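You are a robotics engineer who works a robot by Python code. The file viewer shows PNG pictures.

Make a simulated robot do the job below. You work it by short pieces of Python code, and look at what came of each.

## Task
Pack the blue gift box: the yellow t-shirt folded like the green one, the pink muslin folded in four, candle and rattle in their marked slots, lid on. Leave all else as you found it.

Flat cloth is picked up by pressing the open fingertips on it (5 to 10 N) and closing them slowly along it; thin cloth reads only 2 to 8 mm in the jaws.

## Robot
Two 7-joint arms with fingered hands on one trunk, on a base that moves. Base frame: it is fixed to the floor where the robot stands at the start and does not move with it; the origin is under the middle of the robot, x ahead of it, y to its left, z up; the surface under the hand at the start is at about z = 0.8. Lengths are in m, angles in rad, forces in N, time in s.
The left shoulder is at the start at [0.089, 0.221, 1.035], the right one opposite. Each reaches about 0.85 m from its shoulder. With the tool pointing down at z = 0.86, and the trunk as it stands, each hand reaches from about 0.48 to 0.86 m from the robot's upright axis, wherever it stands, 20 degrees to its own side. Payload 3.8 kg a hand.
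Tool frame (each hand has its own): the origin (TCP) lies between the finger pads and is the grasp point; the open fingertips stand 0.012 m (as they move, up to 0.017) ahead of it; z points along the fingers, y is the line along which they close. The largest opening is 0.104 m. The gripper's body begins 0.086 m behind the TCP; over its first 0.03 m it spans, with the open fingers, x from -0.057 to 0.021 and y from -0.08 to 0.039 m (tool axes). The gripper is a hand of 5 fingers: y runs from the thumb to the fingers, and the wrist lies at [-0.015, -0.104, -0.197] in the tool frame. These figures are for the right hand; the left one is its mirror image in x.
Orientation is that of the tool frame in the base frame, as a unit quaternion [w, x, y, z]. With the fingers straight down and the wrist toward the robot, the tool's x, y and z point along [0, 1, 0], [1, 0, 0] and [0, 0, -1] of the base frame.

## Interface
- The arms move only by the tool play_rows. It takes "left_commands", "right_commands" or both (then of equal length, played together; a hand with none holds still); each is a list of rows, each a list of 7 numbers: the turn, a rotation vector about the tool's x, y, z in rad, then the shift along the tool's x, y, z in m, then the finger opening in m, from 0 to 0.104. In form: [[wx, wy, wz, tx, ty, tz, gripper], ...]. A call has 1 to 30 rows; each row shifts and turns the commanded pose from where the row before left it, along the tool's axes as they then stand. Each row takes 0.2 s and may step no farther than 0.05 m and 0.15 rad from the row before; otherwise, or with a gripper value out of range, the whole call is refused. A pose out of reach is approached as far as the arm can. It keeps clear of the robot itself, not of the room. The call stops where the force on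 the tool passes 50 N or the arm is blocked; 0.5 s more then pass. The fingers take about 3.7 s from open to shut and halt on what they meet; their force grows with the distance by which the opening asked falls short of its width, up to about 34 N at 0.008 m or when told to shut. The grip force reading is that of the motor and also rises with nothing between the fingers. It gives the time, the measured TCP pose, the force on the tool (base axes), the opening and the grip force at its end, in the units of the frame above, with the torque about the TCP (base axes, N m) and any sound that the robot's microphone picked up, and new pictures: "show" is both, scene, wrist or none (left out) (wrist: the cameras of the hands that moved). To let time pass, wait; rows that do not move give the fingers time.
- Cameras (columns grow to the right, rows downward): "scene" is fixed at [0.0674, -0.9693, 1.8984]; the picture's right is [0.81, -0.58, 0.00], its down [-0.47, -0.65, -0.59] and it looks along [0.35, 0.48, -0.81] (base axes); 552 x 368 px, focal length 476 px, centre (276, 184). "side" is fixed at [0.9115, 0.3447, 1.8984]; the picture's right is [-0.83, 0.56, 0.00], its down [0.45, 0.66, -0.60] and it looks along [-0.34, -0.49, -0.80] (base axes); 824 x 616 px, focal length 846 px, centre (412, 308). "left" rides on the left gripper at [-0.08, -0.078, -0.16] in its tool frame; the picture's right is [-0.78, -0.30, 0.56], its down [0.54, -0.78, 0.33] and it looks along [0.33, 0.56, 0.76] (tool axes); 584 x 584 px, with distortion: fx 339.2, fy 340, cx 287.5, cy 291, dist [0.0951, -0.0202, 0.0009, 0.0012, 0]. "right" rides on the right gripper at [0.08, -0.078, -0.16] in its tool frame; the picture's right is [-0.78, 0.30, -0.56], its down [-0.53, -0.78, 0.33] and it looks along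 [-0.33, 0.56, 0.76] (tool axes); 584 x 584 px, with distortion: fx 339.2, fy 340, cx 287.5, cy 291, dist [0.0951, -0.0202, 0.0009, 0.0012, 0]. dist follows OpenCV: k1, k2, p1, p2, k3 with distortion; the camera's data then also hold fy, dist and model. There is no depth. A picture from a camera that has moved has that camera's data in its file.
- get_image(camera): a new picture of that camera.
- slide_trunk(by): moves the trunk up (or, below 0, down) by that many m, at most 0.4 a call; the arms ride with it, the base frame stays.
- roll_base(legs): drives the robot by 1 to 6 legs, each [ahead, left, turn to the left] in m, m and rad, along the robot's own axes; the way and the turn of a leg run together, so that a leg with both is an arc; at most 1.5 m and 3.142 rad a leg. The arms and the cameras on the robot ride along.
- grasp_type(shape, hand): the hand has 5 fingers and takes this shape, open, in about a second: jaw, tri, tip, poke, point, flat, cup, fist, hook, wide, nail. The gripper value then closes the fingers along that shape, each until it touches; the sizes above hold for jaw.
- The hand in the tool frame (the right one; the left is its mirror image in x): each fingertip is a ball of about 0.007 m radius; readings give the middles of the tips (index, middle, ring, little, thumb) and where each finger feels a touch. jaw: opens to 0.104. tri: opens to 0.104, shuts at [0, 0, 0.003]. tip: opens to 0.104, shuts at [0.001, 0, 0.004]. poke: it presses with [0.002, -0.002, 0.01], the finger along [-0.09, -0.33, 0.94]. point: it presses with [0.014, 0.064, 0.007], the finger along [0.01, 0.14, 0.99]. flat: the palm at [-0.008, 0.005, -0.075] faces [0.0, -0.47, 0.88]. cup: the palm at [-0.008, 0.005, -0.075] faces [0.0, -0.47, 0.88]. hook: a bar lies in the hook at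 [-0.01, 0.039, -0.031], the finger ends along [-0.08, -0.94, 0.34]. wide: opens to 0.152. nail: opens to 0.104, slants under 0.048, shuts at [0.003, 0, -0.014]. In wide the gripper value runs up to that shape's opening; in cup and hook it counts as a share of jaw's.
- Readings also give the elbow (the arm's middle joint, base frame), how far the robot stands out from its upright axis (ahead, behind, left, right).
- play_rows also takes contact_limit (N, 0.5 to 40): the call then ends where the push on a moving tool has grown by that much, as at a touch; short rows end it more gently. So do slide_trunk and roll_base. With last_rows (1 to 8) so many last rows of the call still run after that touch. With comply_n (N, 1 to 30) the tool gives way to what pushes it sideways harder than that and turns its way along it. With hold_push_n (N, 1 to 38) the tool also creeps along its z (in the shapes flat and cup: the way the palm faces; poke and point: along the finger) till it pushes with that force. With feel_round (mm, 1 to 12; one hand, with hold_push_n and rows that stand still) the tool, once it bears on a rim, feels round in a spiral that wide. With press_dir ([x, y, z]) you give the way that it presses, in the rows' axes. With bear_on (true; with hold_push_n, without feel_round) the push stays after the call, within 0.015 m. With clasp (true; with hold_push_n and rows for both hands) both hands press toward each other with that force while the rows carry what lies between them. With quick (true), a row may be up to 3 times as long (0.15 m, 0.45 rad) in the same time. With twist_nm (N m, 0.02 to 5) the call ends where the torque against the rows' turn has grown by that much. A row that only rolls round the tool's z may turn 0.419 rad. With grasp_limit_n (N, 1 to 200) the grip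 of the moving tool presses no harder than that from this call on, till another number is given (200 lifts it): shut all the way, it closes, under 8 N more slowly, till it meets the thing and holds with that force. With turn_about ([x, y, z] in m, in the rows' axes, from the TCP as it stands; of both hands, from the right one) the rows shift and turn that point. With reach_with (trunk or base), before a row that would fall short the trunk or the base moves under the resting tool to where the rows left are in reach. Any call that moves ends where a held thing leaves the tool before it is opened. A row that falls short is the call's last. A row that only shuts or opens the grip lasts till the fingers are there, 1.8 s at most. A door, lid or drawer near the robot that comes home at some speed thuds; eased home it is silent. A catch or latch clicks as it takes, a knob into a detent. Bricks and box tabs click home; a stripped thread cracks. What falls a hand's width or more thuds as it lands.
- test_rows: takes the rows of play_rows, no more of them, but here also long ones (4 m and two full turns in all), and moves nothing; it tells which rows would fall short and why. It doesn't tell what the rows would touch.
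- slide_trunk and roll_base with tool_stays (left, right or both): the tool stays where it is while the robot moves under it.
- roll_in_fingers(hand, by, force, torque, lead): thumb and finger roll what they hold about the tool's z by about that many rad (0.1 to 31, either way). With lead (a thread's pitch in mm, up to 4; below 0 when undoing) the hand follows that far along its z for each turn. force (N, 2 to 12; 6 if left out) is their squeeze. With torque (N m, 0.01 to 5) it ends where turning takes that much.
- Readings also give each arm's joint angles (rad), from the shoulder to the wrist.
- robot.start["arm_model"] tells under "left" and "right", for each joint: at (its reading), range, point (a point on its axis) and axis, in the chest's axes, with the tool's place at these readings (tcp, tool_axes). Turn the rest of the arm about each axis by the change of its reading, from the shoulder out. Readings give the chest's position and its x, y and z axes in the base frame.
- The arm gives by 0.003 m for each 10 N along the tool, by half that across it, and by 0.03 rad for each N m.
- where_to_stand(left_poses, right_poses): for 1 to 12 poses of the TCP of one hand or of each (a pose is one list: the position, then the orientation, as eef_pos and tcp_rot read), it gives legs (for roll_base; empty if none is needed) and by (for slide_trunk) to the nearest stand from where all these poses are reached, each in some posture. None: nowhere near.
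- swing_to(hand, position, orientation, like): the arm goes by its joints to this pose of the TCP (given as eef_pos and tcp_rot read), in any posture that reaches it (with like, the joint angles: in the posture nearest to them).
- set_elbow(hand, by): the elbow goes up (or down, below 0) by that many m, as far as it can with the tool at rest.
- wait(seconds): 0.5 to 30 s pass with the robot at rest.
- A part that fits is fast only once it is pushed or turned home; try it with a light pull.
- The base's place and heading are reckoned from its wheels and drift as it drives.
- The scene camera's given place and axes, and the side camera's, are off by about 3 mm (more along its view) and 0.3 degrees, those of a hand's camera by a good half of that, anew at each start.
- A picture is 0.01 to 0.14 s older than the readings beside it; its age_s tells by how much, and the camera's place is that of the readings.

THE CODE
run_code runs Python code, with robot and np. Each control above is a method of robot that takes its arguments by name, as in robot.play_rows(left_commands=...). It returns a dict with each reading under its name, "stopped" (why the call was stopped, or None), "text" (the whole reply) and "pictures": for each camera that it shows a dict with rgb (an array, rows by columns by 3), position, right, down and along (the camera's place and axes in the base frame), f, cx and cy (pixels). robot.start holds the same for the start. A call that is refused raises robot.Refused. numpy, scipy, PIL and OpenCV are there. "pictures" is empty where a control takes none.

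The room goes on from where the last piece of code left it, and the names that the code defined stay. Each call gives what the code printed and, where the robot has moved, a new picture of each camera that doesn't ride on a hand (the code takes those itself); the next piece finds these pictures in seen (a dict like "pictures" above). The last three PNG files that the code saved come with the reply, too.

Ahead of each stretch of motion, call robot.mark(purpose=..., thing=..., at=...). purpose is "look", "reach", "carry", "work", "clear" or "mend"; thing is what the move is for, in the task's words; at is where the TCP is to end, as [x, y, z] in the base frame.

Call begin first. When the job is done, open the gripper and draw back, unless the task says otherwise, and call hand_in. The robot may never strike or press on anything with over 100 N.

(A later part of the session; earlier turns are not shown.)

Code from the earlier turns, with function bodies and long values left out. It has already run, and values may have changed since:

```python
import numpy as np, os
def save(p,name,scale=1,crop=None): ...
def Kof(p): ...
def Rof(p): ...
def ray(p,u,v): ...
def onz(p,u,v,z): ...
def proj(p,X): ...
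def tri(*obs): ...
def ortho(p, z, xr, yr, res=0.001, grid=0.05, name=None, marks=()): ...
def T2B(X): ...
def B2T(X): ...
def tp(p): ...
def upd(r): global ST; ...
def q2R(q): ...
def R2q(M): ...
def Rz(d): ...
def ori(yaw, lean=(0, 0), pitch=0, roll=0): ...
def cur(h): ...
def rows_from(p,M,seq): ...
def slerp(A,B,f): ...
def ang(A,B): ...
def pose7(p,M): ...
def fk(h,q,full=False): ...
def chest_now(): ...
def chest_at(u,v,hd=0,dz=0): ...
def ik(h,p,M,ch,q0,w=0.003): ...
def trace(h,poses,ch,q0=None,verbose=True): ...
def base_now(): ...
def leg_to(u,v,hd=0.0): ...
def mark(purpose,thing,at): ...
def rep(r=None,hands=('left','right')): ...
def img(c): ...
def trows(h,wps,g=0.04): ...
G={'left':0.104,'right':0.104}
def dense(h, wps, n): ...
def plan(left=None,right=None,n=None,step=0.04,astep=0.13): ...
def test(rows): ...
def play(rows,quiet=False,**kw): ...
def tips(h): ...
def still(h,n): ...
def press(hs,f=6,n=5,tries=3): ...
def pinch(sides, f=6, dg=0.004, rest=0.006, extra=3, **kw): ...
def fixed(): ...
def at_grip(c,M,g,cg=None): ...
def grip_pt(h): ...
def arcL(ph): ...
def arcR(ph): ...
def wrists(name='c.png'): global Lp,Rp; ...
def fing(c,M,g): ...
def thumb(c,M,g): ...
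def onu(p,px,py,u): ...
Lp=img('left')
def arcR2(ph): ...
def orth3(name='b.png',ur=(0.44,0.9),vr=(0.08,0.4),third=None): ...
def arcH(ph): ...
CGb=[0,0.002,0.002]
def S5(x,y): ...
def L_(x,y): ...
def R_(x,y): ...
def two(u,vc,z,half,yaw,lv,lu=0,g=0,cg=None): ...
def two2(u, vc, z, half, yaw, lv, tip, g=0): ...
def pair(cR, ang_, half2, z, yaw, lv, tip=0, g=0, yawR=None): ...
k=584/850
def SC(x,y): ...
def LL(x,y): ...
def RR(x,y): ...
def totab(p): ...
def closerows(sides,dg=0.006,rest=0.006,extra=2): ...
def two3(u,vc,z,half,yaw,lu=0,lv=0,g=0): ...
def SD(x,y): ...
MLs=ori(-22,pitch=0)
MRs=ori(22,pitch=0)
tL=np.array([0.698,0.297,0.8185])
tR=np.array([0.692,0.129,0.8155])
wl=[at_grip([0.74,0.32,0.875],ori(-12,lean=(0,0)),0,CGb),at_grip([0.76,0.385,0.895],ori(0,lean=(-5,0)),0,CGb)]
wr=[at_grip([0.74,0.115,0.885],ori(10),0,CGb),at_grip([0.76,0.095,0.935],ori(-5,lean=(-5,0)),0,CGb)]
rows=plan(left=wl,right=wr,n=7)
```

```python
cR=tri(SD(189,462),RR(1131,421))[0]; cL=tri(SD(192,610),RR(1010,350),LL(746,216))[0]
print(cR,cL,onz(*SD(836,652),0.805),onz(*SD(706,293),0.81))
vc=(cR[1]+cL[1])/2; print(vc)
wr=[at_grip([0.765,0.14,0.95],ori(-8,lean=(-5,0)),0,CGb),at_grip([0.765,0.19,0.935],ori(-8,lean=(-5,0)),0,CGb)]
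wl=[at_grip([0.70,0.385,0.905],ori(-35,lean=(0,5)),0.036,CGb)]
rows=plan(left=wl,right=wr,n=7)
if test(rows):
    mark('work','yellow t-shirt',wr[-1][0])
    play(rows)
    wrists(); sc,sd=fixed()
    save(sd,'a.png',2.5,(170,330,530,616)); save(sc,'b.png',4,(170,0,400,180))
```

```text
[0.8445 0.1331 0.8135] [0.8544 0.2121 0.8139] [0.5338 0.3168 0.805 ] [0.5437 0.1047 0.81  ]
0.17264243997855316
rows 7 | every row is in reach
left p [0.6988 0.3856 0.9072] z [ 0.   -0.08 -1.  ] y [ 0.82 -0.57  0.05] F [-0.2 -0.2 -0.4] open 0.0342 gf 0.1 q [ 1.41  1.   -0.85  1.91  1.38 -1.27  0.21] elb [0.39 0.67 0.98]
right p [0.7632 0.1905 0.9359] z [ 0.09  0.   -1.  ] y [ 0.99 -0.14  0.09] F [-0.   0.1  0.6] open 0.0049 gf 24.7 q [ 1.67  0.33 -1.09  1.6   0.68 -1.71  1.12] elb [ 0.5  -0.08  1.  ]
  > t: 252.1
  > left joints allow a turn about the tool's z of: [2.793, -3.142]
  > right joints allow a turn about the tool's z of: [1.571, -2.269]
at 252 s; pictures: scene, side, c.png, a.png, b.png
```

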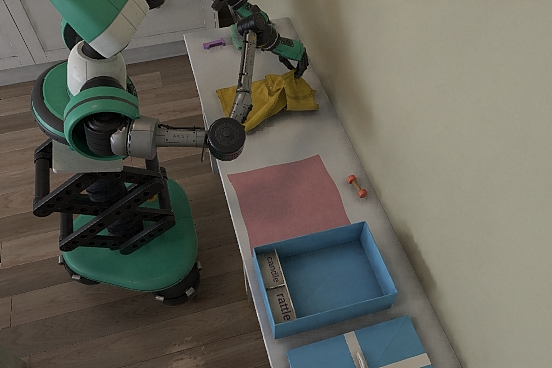

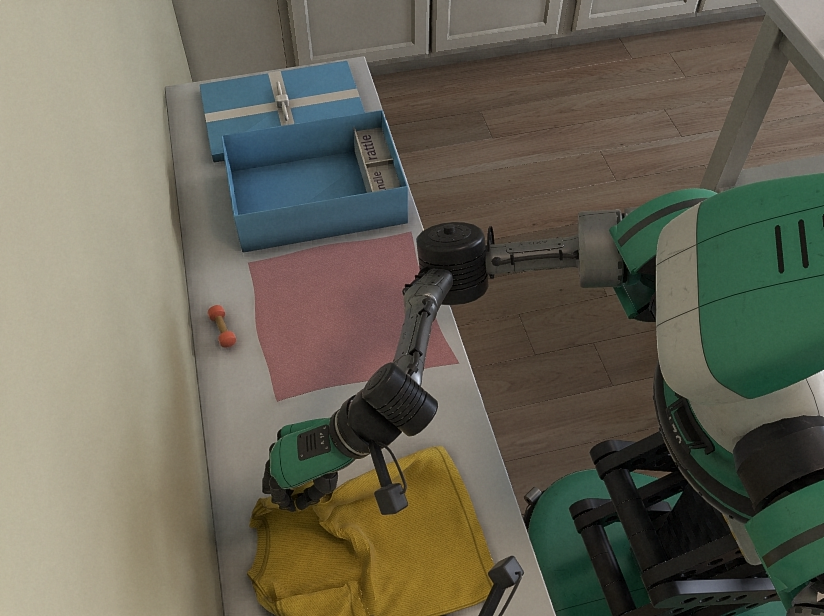

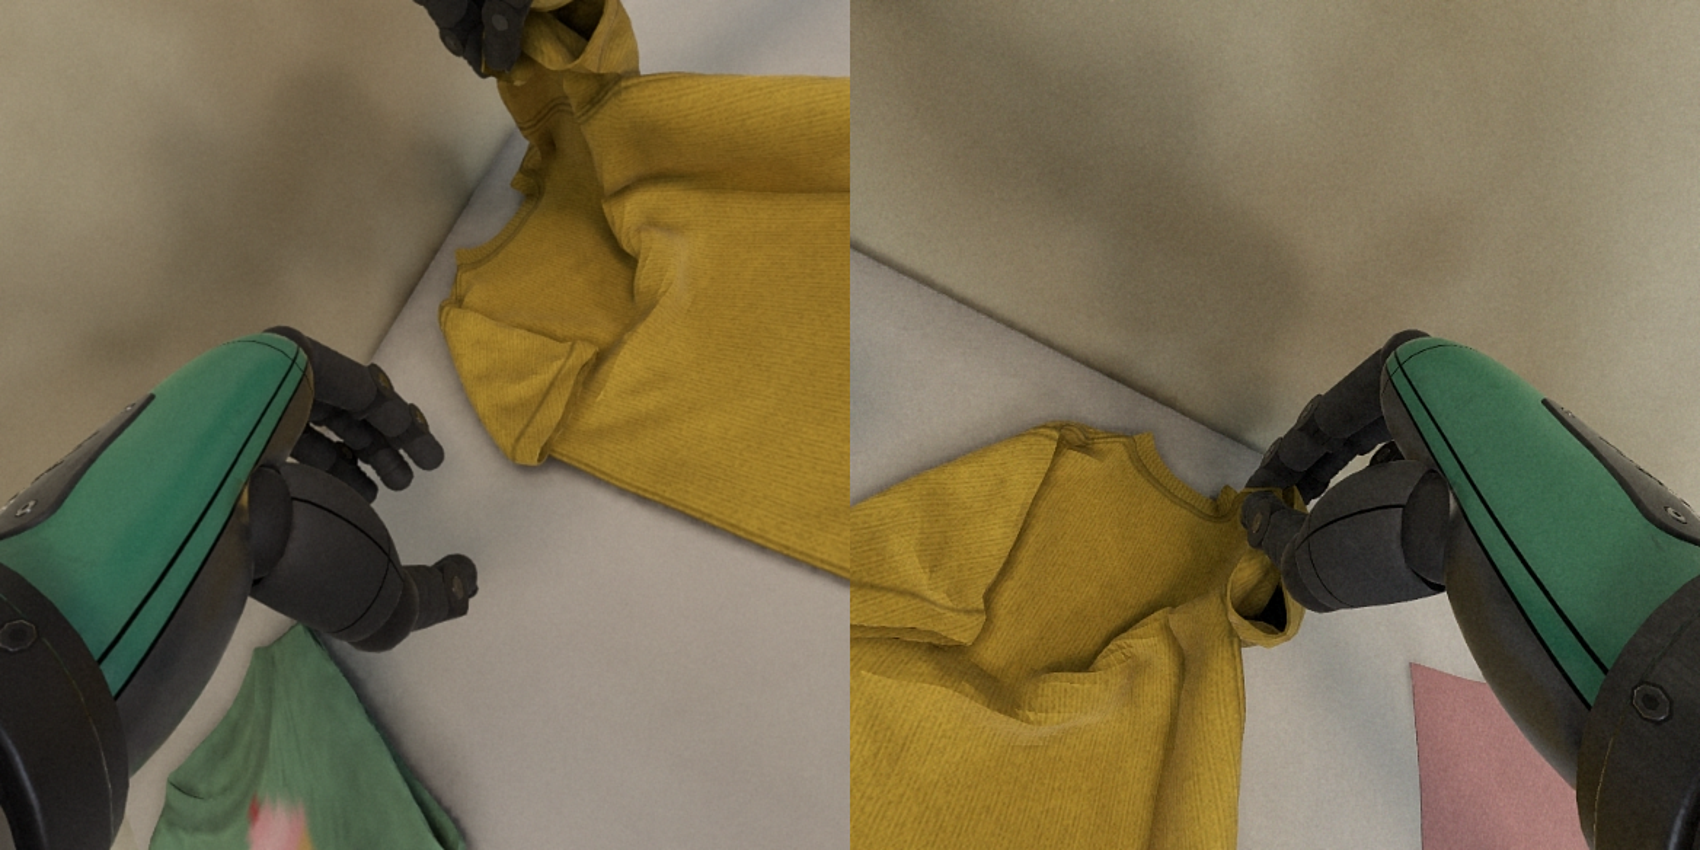

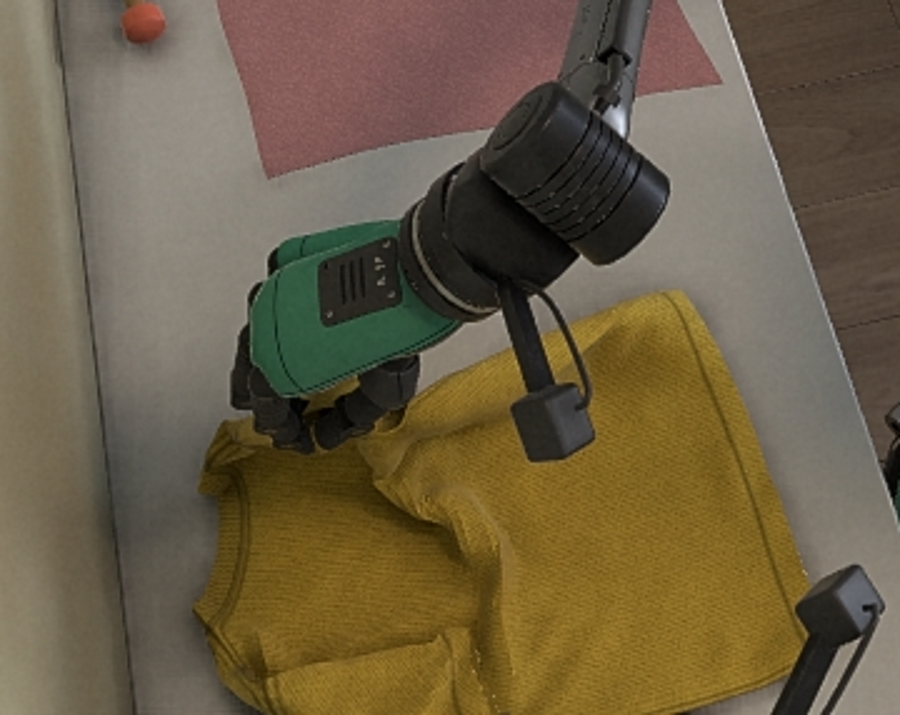

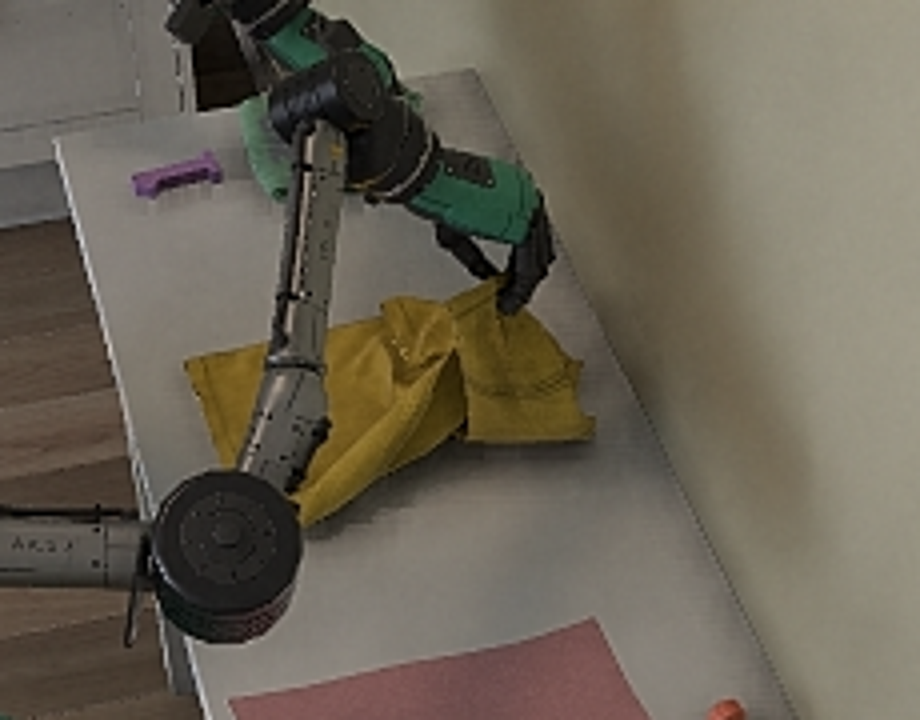

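```python
MLh=ori(-60,lean=(0,8))
wl=[at_grip([0.61,0.30,0.915],ori(-50,lean=(0,8)),0.04,CGb),at_grip([0.545,0.19,0.89],MLh,0.04,CGb)]
rows=plan(left=wl,n=8)
if test(rows):
    mark('reach','yellow t-shirt',wl[-1][0])
    play(rows)
    wrists(); sc,sd=fixed()
    save(sd,'a.png',2.5,(170,330,530,616)); save(sc,'b.png',4,(170,0,400,180))
```

```text
rows 8 | every row is in reach
left p [0.5433 0.1914 0.8929] z [ 0.   -0.14 -0.99] y [ 0.5  -0.86  0.12] F [-0.1  0.2 -0.6] open 0.0386 gf 0.0 q [ 1.43  0.74 -1.01  2.29  1.25 -1.24  0.43] elb [0.44 0.61 0.95]
  > t: 254.4
  > left joints allow a turn about the tool's z of: [1.571, -2.443]
at 254 s; pictures: scene, side, c.png, a.png, b.png
```

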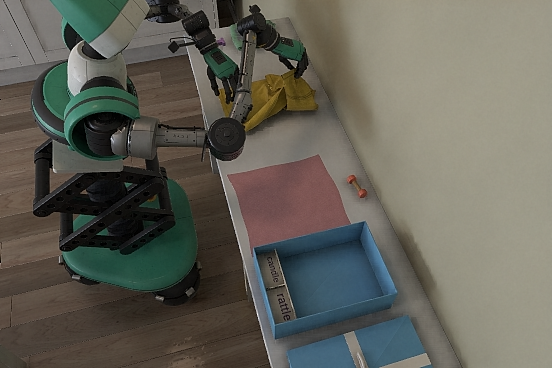

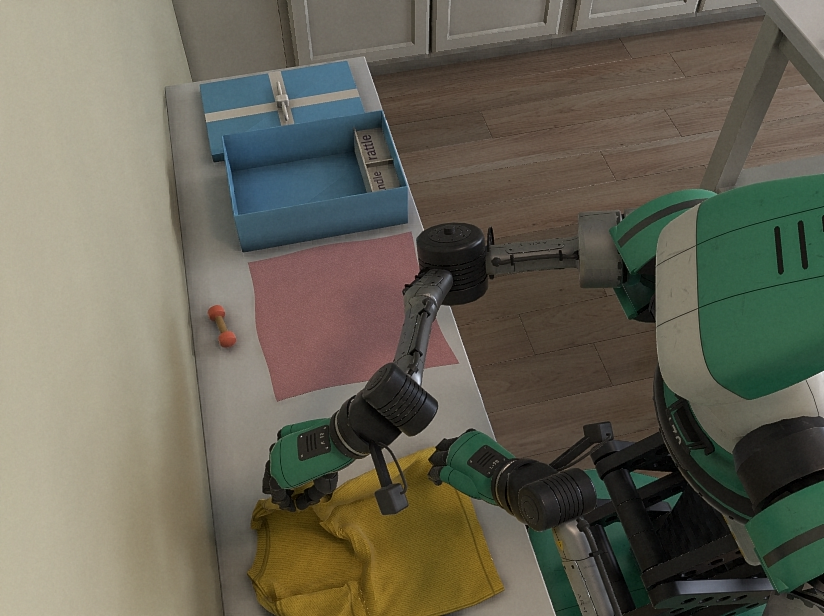

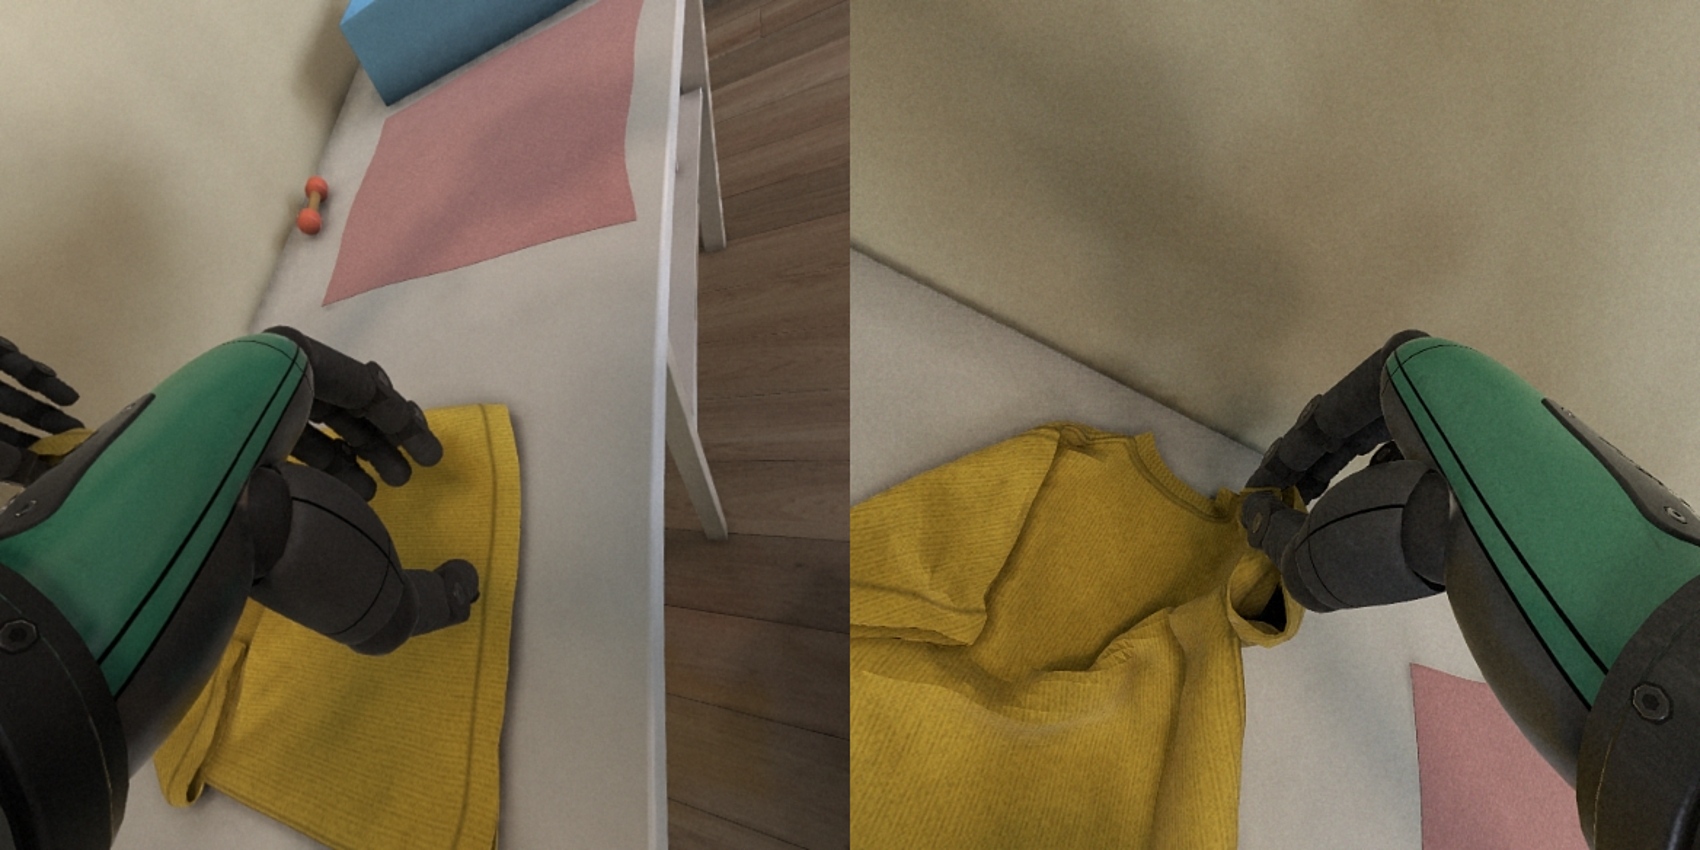

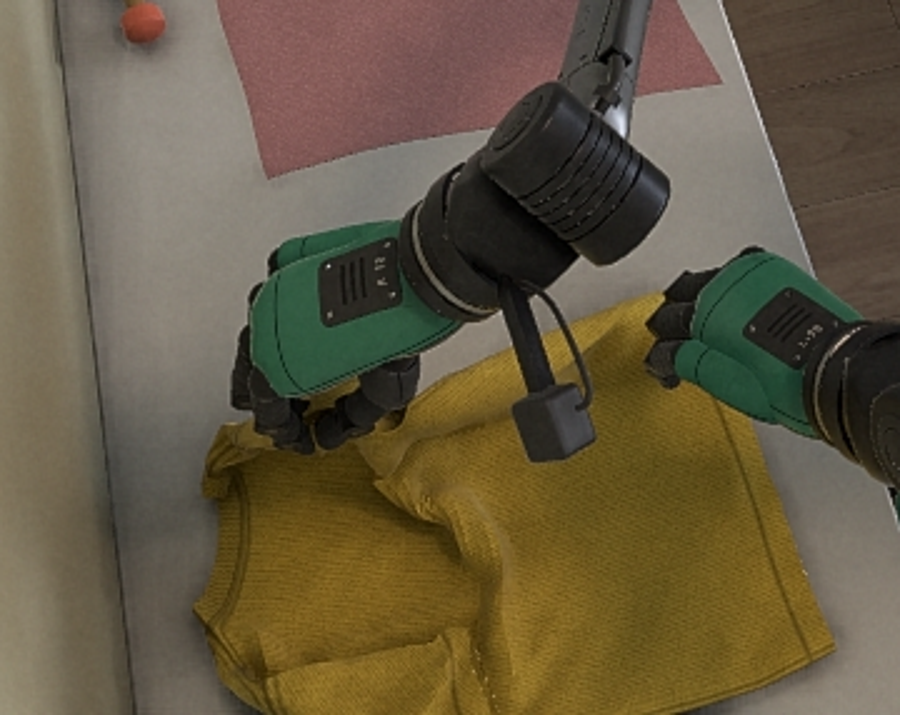

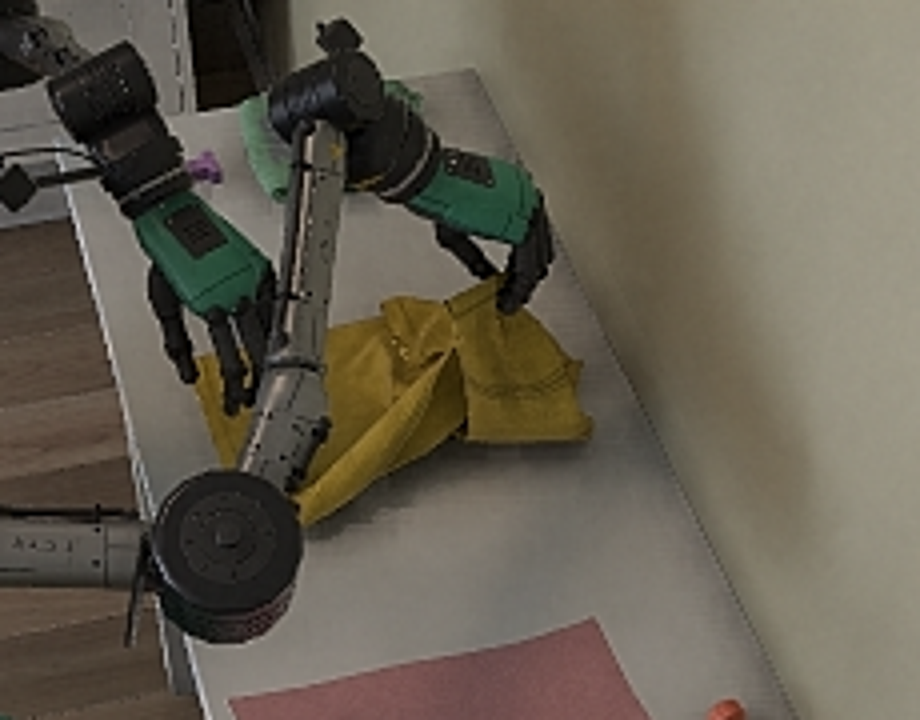

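```python
for xy in [(507,407),(520,470),(519,560),(505,720),(497,845)]: print(xy,onz(Lp,xy[0]*k,xy[1]*k,0.807))
MLh=ori(-32,lean=(0,3),pitch=0)
t0=np.array([0.528,0.185,0.815])
wl=[thumb(t0+[0,0.003,0.035],MLh,0.036),thumb(t0,MLh,0.036)]
rows=plan(left=wl,n=6); test(rows)
```

```text
(507, 407) [0.5621 0.0944 0.807 ]
(520, 470) [0.5482 0.1363 0.807 ]
(519, 560) [0.5426 0.1859 0.807 ]
(505, 720) [0.5411 0.2549 0.807 ]
(497, 845) [0.5393 0.2961 0.807 ]
rows 6 | every row is in reach
at 254 s; pictures: scene, side
```

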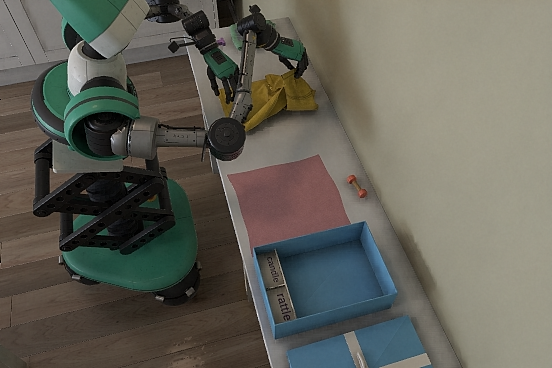

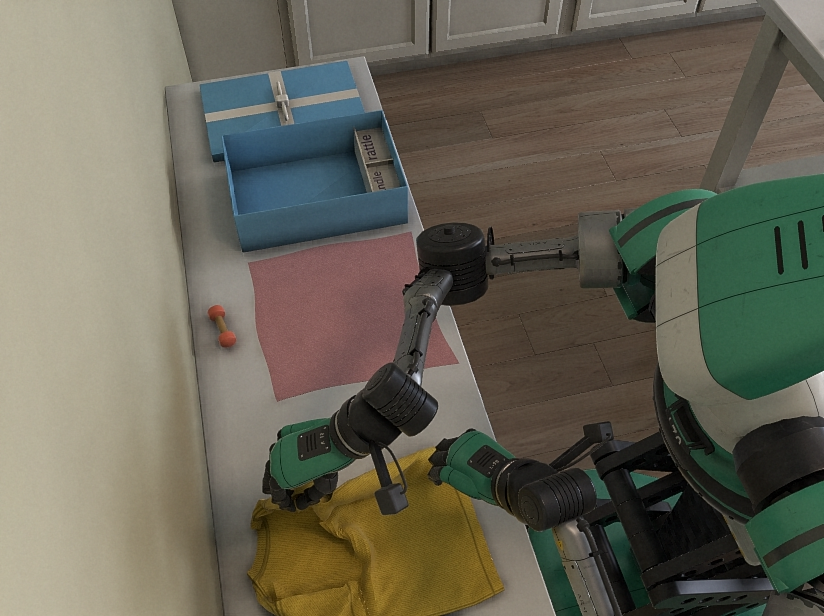

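```python
t0=np.array([0.545,0.197,0.815])
wl=[thumb(t0+[-0.005,0.003,0.035],MLh,0.036),thumb(t0,MLh,0.036)]
rows=plan(left=wl,n=6)
mark('mend','yellow t-shirt',wl[-1][0])
play(rows,quiet=True)
press(['left'],f=6,n=3)
pinch({'left':-0.6},f=6)
print(tips('left'))
wrists()
```

```text
Traceback (most recent call last):
  File "code99", line 5, in <module>
    play(rows,quiet=True)
    ~~~~^^^^^^^^^^^^^^^^^
  File "code10", line 23, in play
    r=upd(robot.play_rows(**rows,**kw))
          ~~~~~~~~~~~~~~~^^^^^^^^^^^^^
Refused: row 1 steps farther than a row can; nothing moved
at 254 s; pictures: scene, side
```

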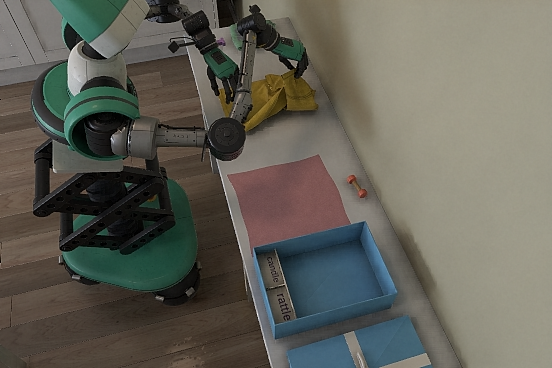

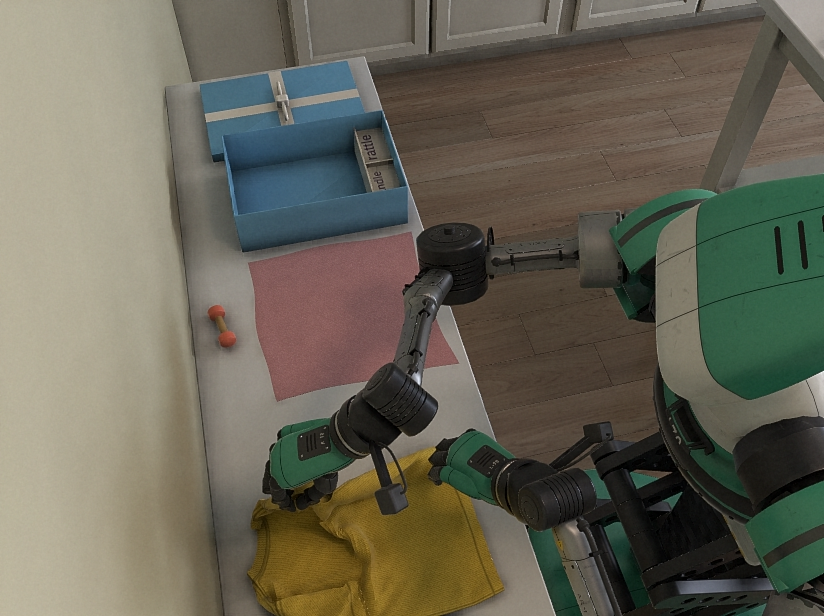

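```python
def auto(left=None,right=None,step=0.035,astep=0.12,gstep=0.012):
    W={h:w for h,w in(('left',left),('right',right)) if w}
    K=[len(w) for w in W.values()]
    def costs(h,w):
        p,M=cur(h); g=G[h]; c=[]
        for x in w:
            c.append(max(np.linalg.norm(np.array(x[0])-p)/step,ang(M,x[1])/astep,abs(x[2]-g)/gstep,1.0)); p,M,g=np.array(x[0],float),x[1],x[2]
        return np.array(c)
    C={h:costs(h,w) for h,w in W.items()}
    if len(set(K))==1:
        m=np.max(list(C.values()),axis=0); C={h:m for h in C}
    W2={h:[(x[0],x[1],x[2],t) for x,t in zip(w,np.cumsum(C[h])/C[h].sum())] for h,w in W.items()}
    n=int(np.ceil(max(c.sum() for c in C.values())))
    while True:
        rows={h+'_commands':dense(h,w,n) for h,w in W2.items()}
        A=np.vstack(list(rows.values()))
        if np.linalg.norm(A[:,3:6],axis=1).max()<=0.049 and np.linalg.norm(A[:,:3],axis=1).max()<=0.148: break
        n+=1
    return rows
rows=auto(left=wl)
mark('mend','yellow t-shirt',wl[-1][0])
play(rows,quiet=True)
press(['left'],f=6,n=3)
pinch({'left':-0.5},f=6)
print(tips('left'))
wrists()
```

```text
left p [0.5671 0.1834 0.8149] z [-0.   -0.06 -1.  ] y [ 0.85 -0.53  0.03] F [-0.4  0.3  6.2] open 0.036 gf 0.2 q [ 1.39  0.61 -1.24  2.26  0.77 -1.42  0.98] elb [0.45 0.58 0.93]
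left p [0.5606 0.1865 0.8146] z [ 0.   -0.06 -1.  ] y [ 0.85 -0.53  0.03] F [-0.5 -1.   6. ] open 0.0055 gf 24.9 q [ 1.38  0.62 -1.24  2.29  0.76 -1.43  0.99] elb [0.45 0.58 0.93]
  > t: 259.9
  > left_mean force: [0.71, -0.31, 6.67]
  > right_mean force: [-0.01, 0.09, 0.52]
  > left joints allow a turn about the tool's z of: [2.269, -1.92]
[[0.5673 0.1748 0.811 ]
 [0.5734 0.1915 0.8115]
 [0.5787 0.2068 0.813 ]
 [0.5894 0.2204 0.8248]
 [0.557  0.1859 0.816 ]]
at 260 s; pictures: scene, side, c.png
```

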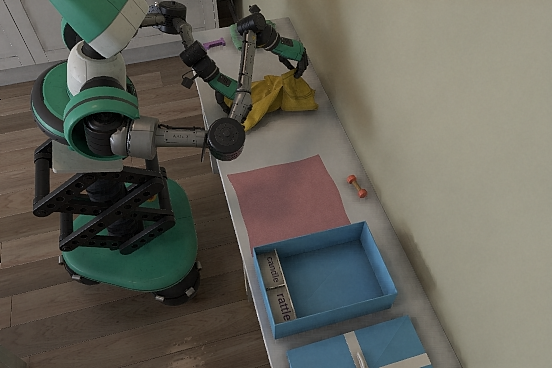

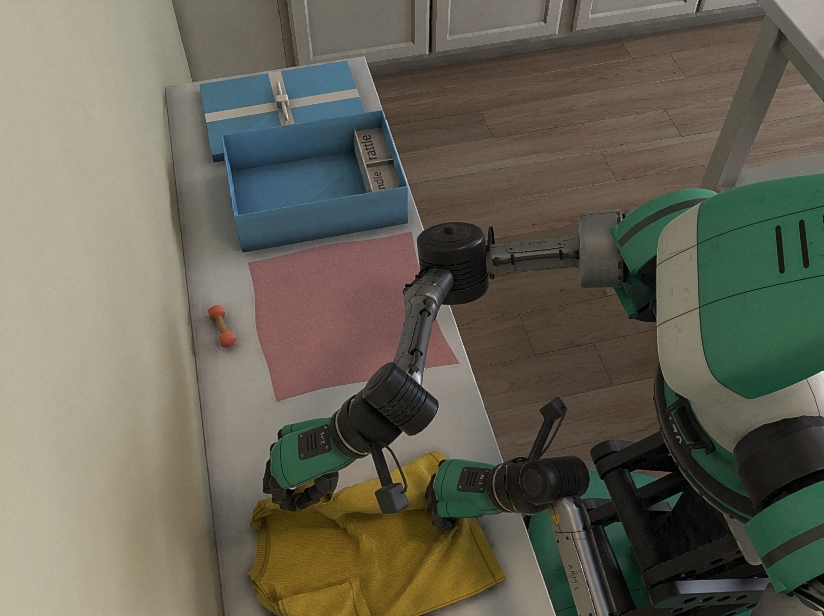

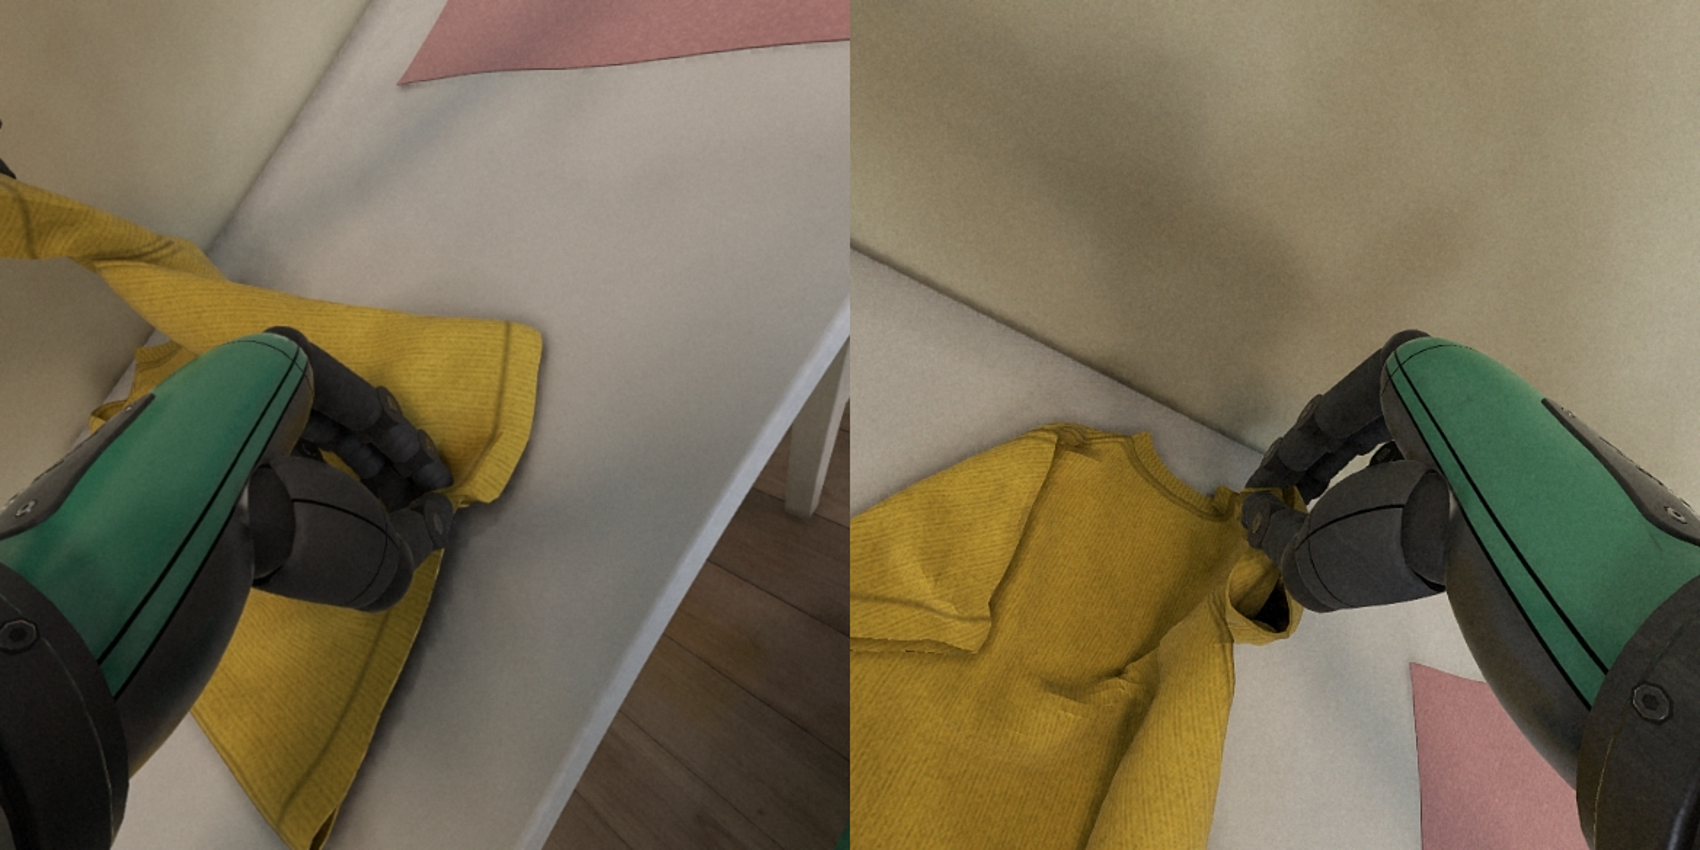

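```python
print(cur('left')[0],cur('right')[0],G)
wl=[at_grip([0.56,0.175,0.875],ori(-32,lean=(0,8)),0,CGb)]
wr=[at_grip([0.755,0.185,0.94],ori(-8,lean=(-5,0)),0,CGb)]
rows=auto(left=wl,right=wr,step=0.016)
if test(rows):
    mark('mend','yellow t-shirt',wl[-1][0])
    play(rows)
    wrists(); sc,sd=fixed()
    save(sd,'a.png',2.5,(170,330,530,616)); save(sc,'b.png',4,(170,0,400,180))
```

```text
[0.5606 0.1865 0.8146] [0.7623 0.1904 0.9365] {'left': 0.0, 'right': 0.0}
rows 4 | every row is in reach
left p [0.5587 0.1764 0.8737] z [-0.01 -0.13 -0.99] y [ 0.85 -0.53  0.06] F [ 0.1  0.1 -0.8] open 0.0049 gf 25.1 q [ 1.44  0.59 -1.12  2.3   0.9  -1.48  1.01] elb [0.46 0.58 0.94]
right p [0.7534 0.1851 0.9416] z [ 0.09  0.   -1.  ] y [ 0.99 -0.14  0.09] F [0.1 0.1 0.4] open 0.0049 gf 25.4 q [ 1.67  0.36 -1.08  1.65  0.69 -1.74  1.12] elb [ 0.5  -0.08  0.99]
  > t: 261.8
  > left joints allow a turn about the tool's z of: [1.92, -1.92]
  > right joints allow a turn about the tool's z of: [1.571, -2.269]
at 262 s; pictures: scene, side, c.png, a.png, b.png
```

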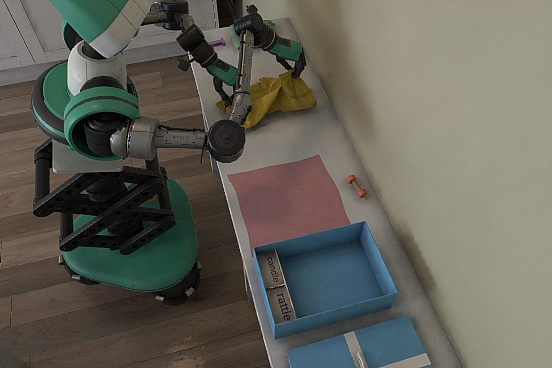

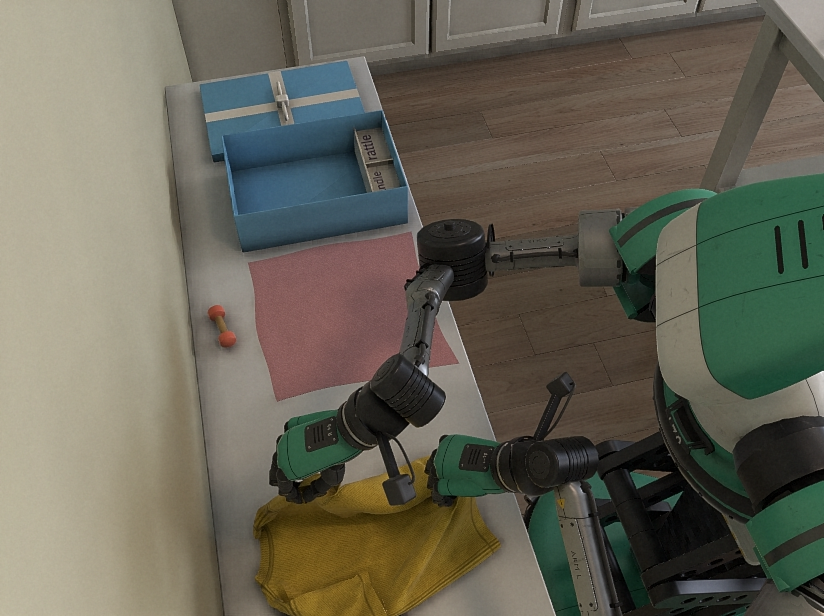

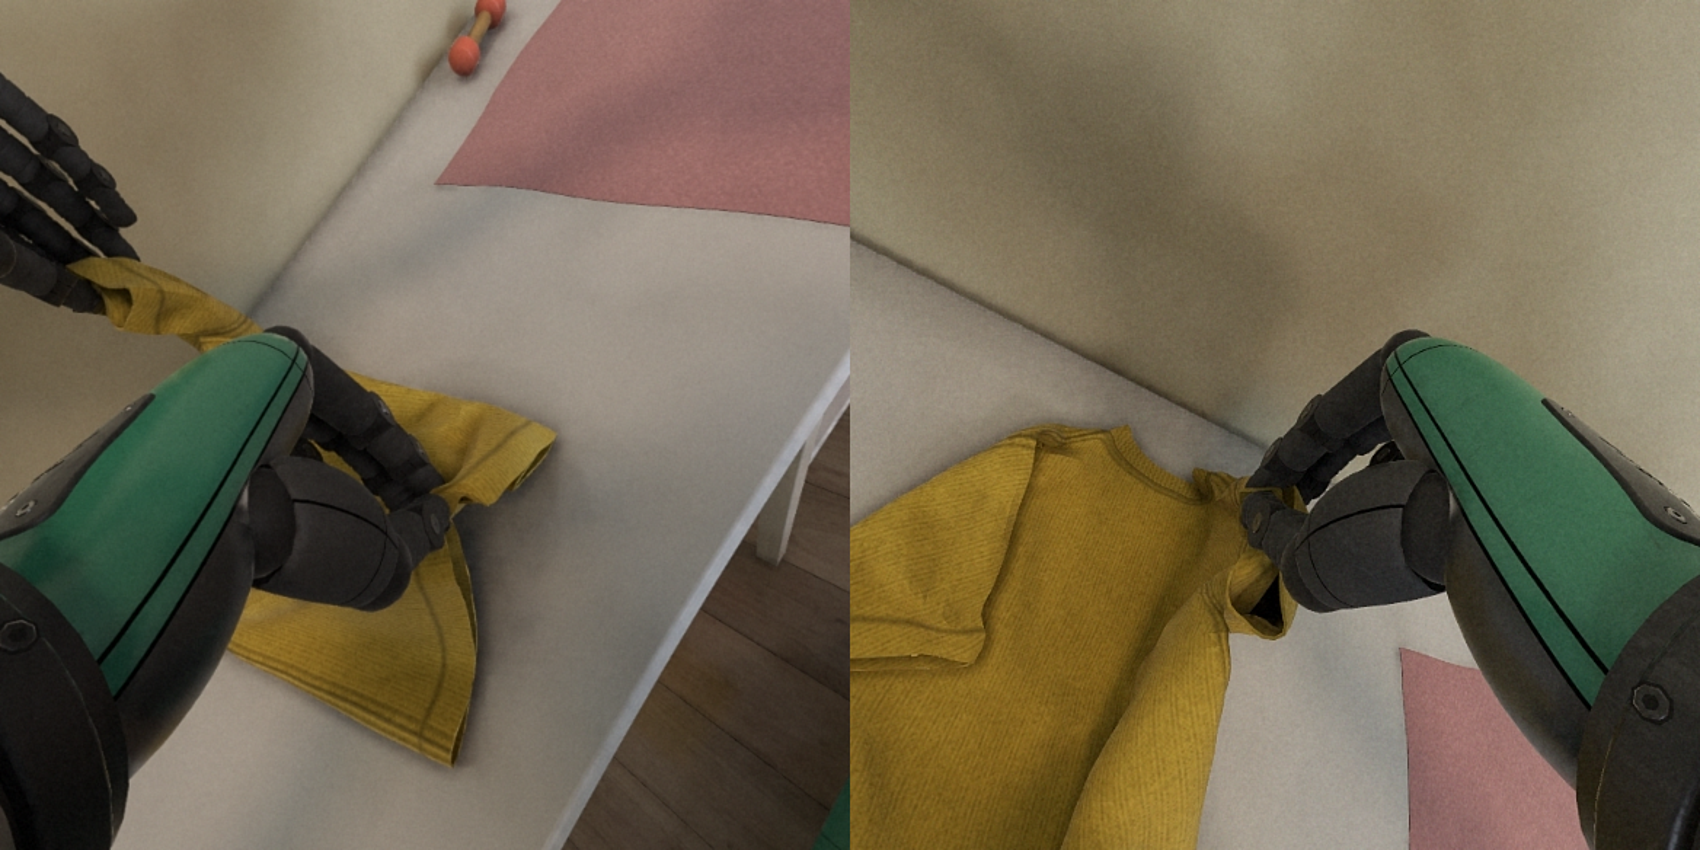

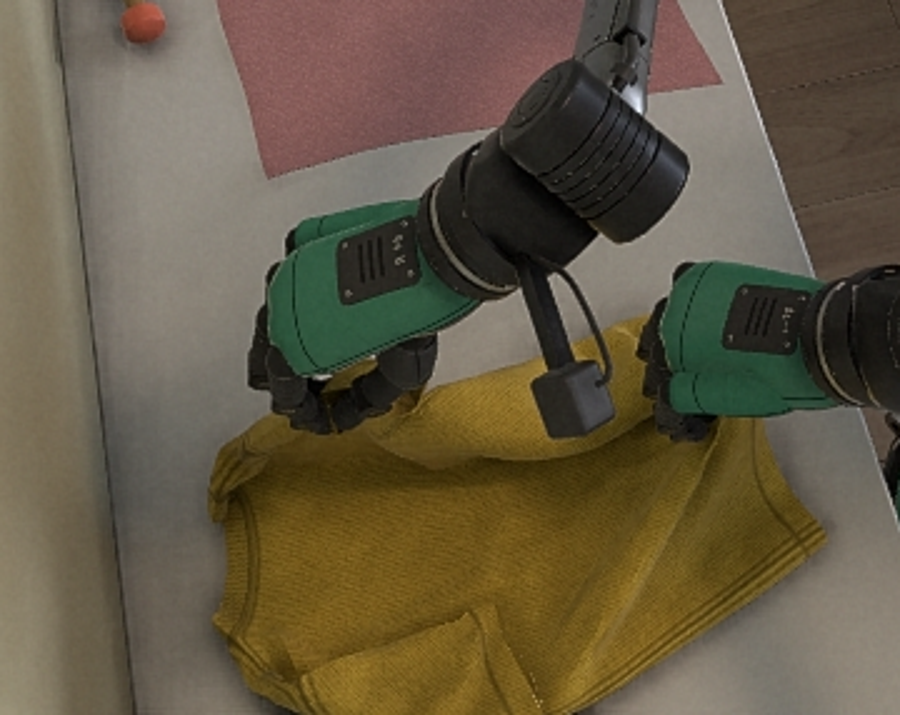

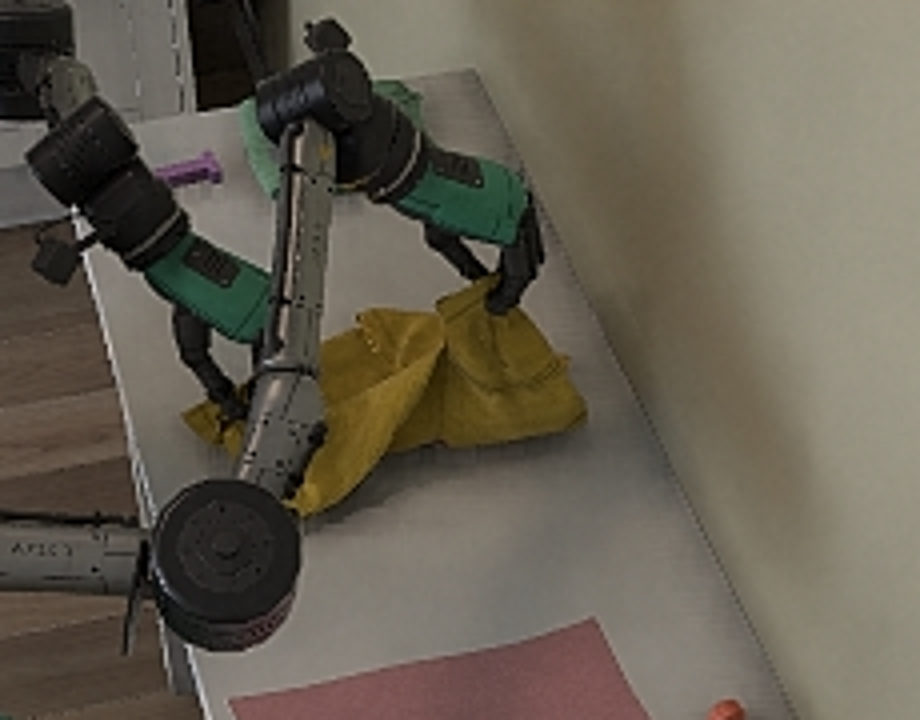

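```python
save(Lp,'a.png',5,(230,230,430,400)); save(sc,'b.png',10,(205,60,325,140))
print(onz(Lp,556*k,435*k,0.81),onz(Lp,556*k,435*k,0.83),onz(Lp,453*k,768*k,0.805),onz(*SD(827,535),0.805))
```

```text
[0.564  0.1086 0.81  ] [0.554  0.1142 0.83  ] [0.5251 0.2558 0.805 ] [0.5193 0.2562 0.805 ]
at 262 s; pictures: a.png, b.png
```

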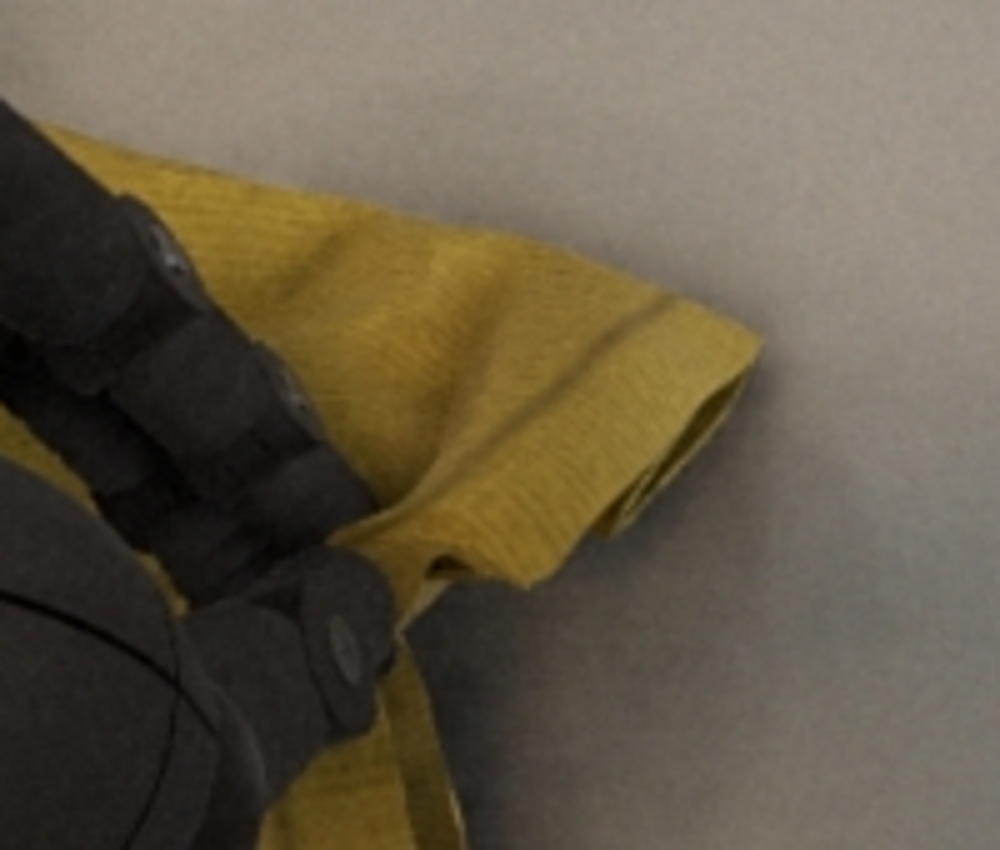

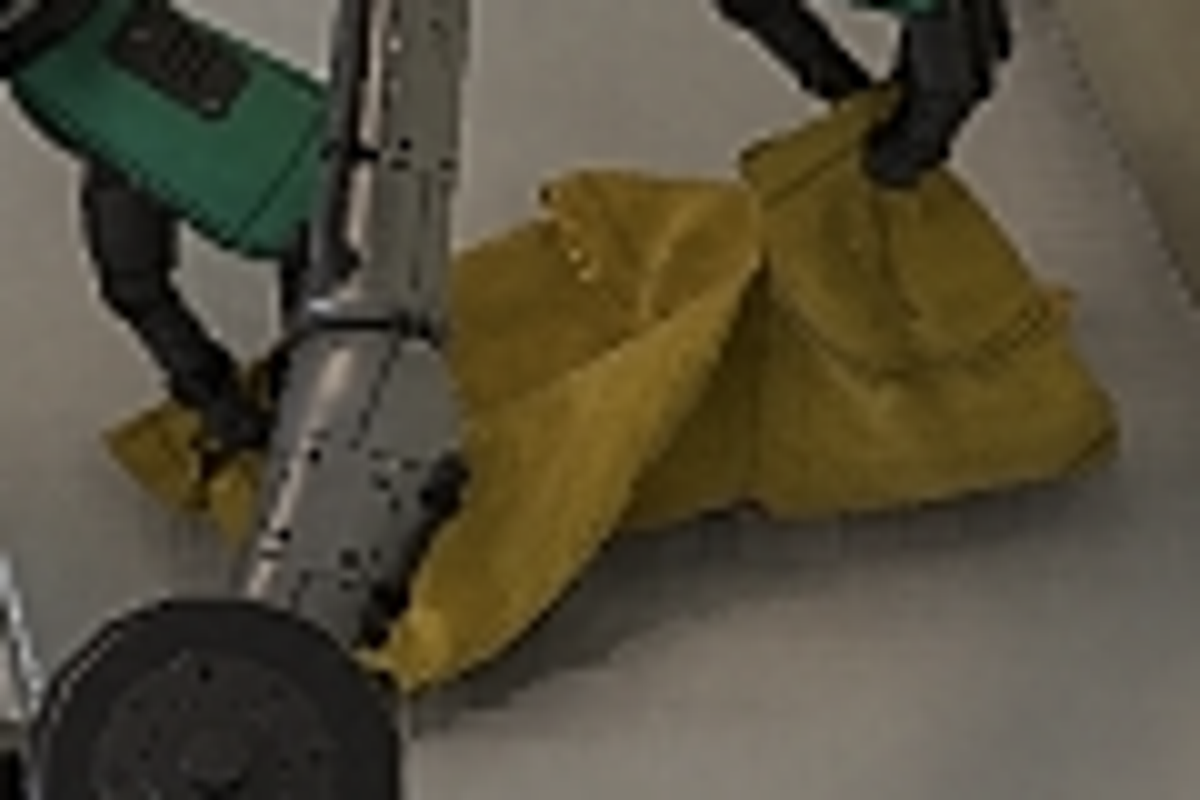

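```python
wl=[at_grip([0.56,0.215,0.89],ori(-30,lean=(0,36)),0,CGb)]
wr=[at_grip([0.755,0.185,0.95],ori(-8,lean=(-5,0)),0,CGb)]
rows=auto(left=wl,right=wr,step=0.016,astep=0.11)
if test(rows):
    mark('mend','yellow t-shirt',wl[-1][0])
    play(rows)
    wrists(); sc,sd=fixed()
    save(sd,'a.png',2.5,(170,330,530,616)); save(sc,'b.png',8,(195,50,335,150))
```

```text
rows 5 | every row is in reach
left p [0.558  0.2175 0.8906] z [ 0.01 -0.59 -0.8 ] y [ 0.87 -0.39  0.3 ] F [ 0.2  0.4 -0.3] open 0.0049 gf 24.8 q [ 1.07  1.06 -0.88  2.48  0.92 -0.81  1.07] elb [0.35 0.68 0.93]
right p [0.7536 0.1859 0.9513] z [ 0.09  0.   -1.  ] y [ 0.99 -0.14  0.09] F [ 0.2 -0.3  0.3] open 0.0049 gf 25.5 q [ 1.68  0.35 -1.06  1.64  0.7  -1.75  1.11] elb [ 0.5  -0.08  1.  ]
  > t: 263.4
  > left joints allow a turn about the tool's z of: [0.349, -1.92]
  > right joints allow a turn about the tool's z of: [1.571, -2.269]
at 264 s; pictures: scene, side, c.png, a.png, b.png
```

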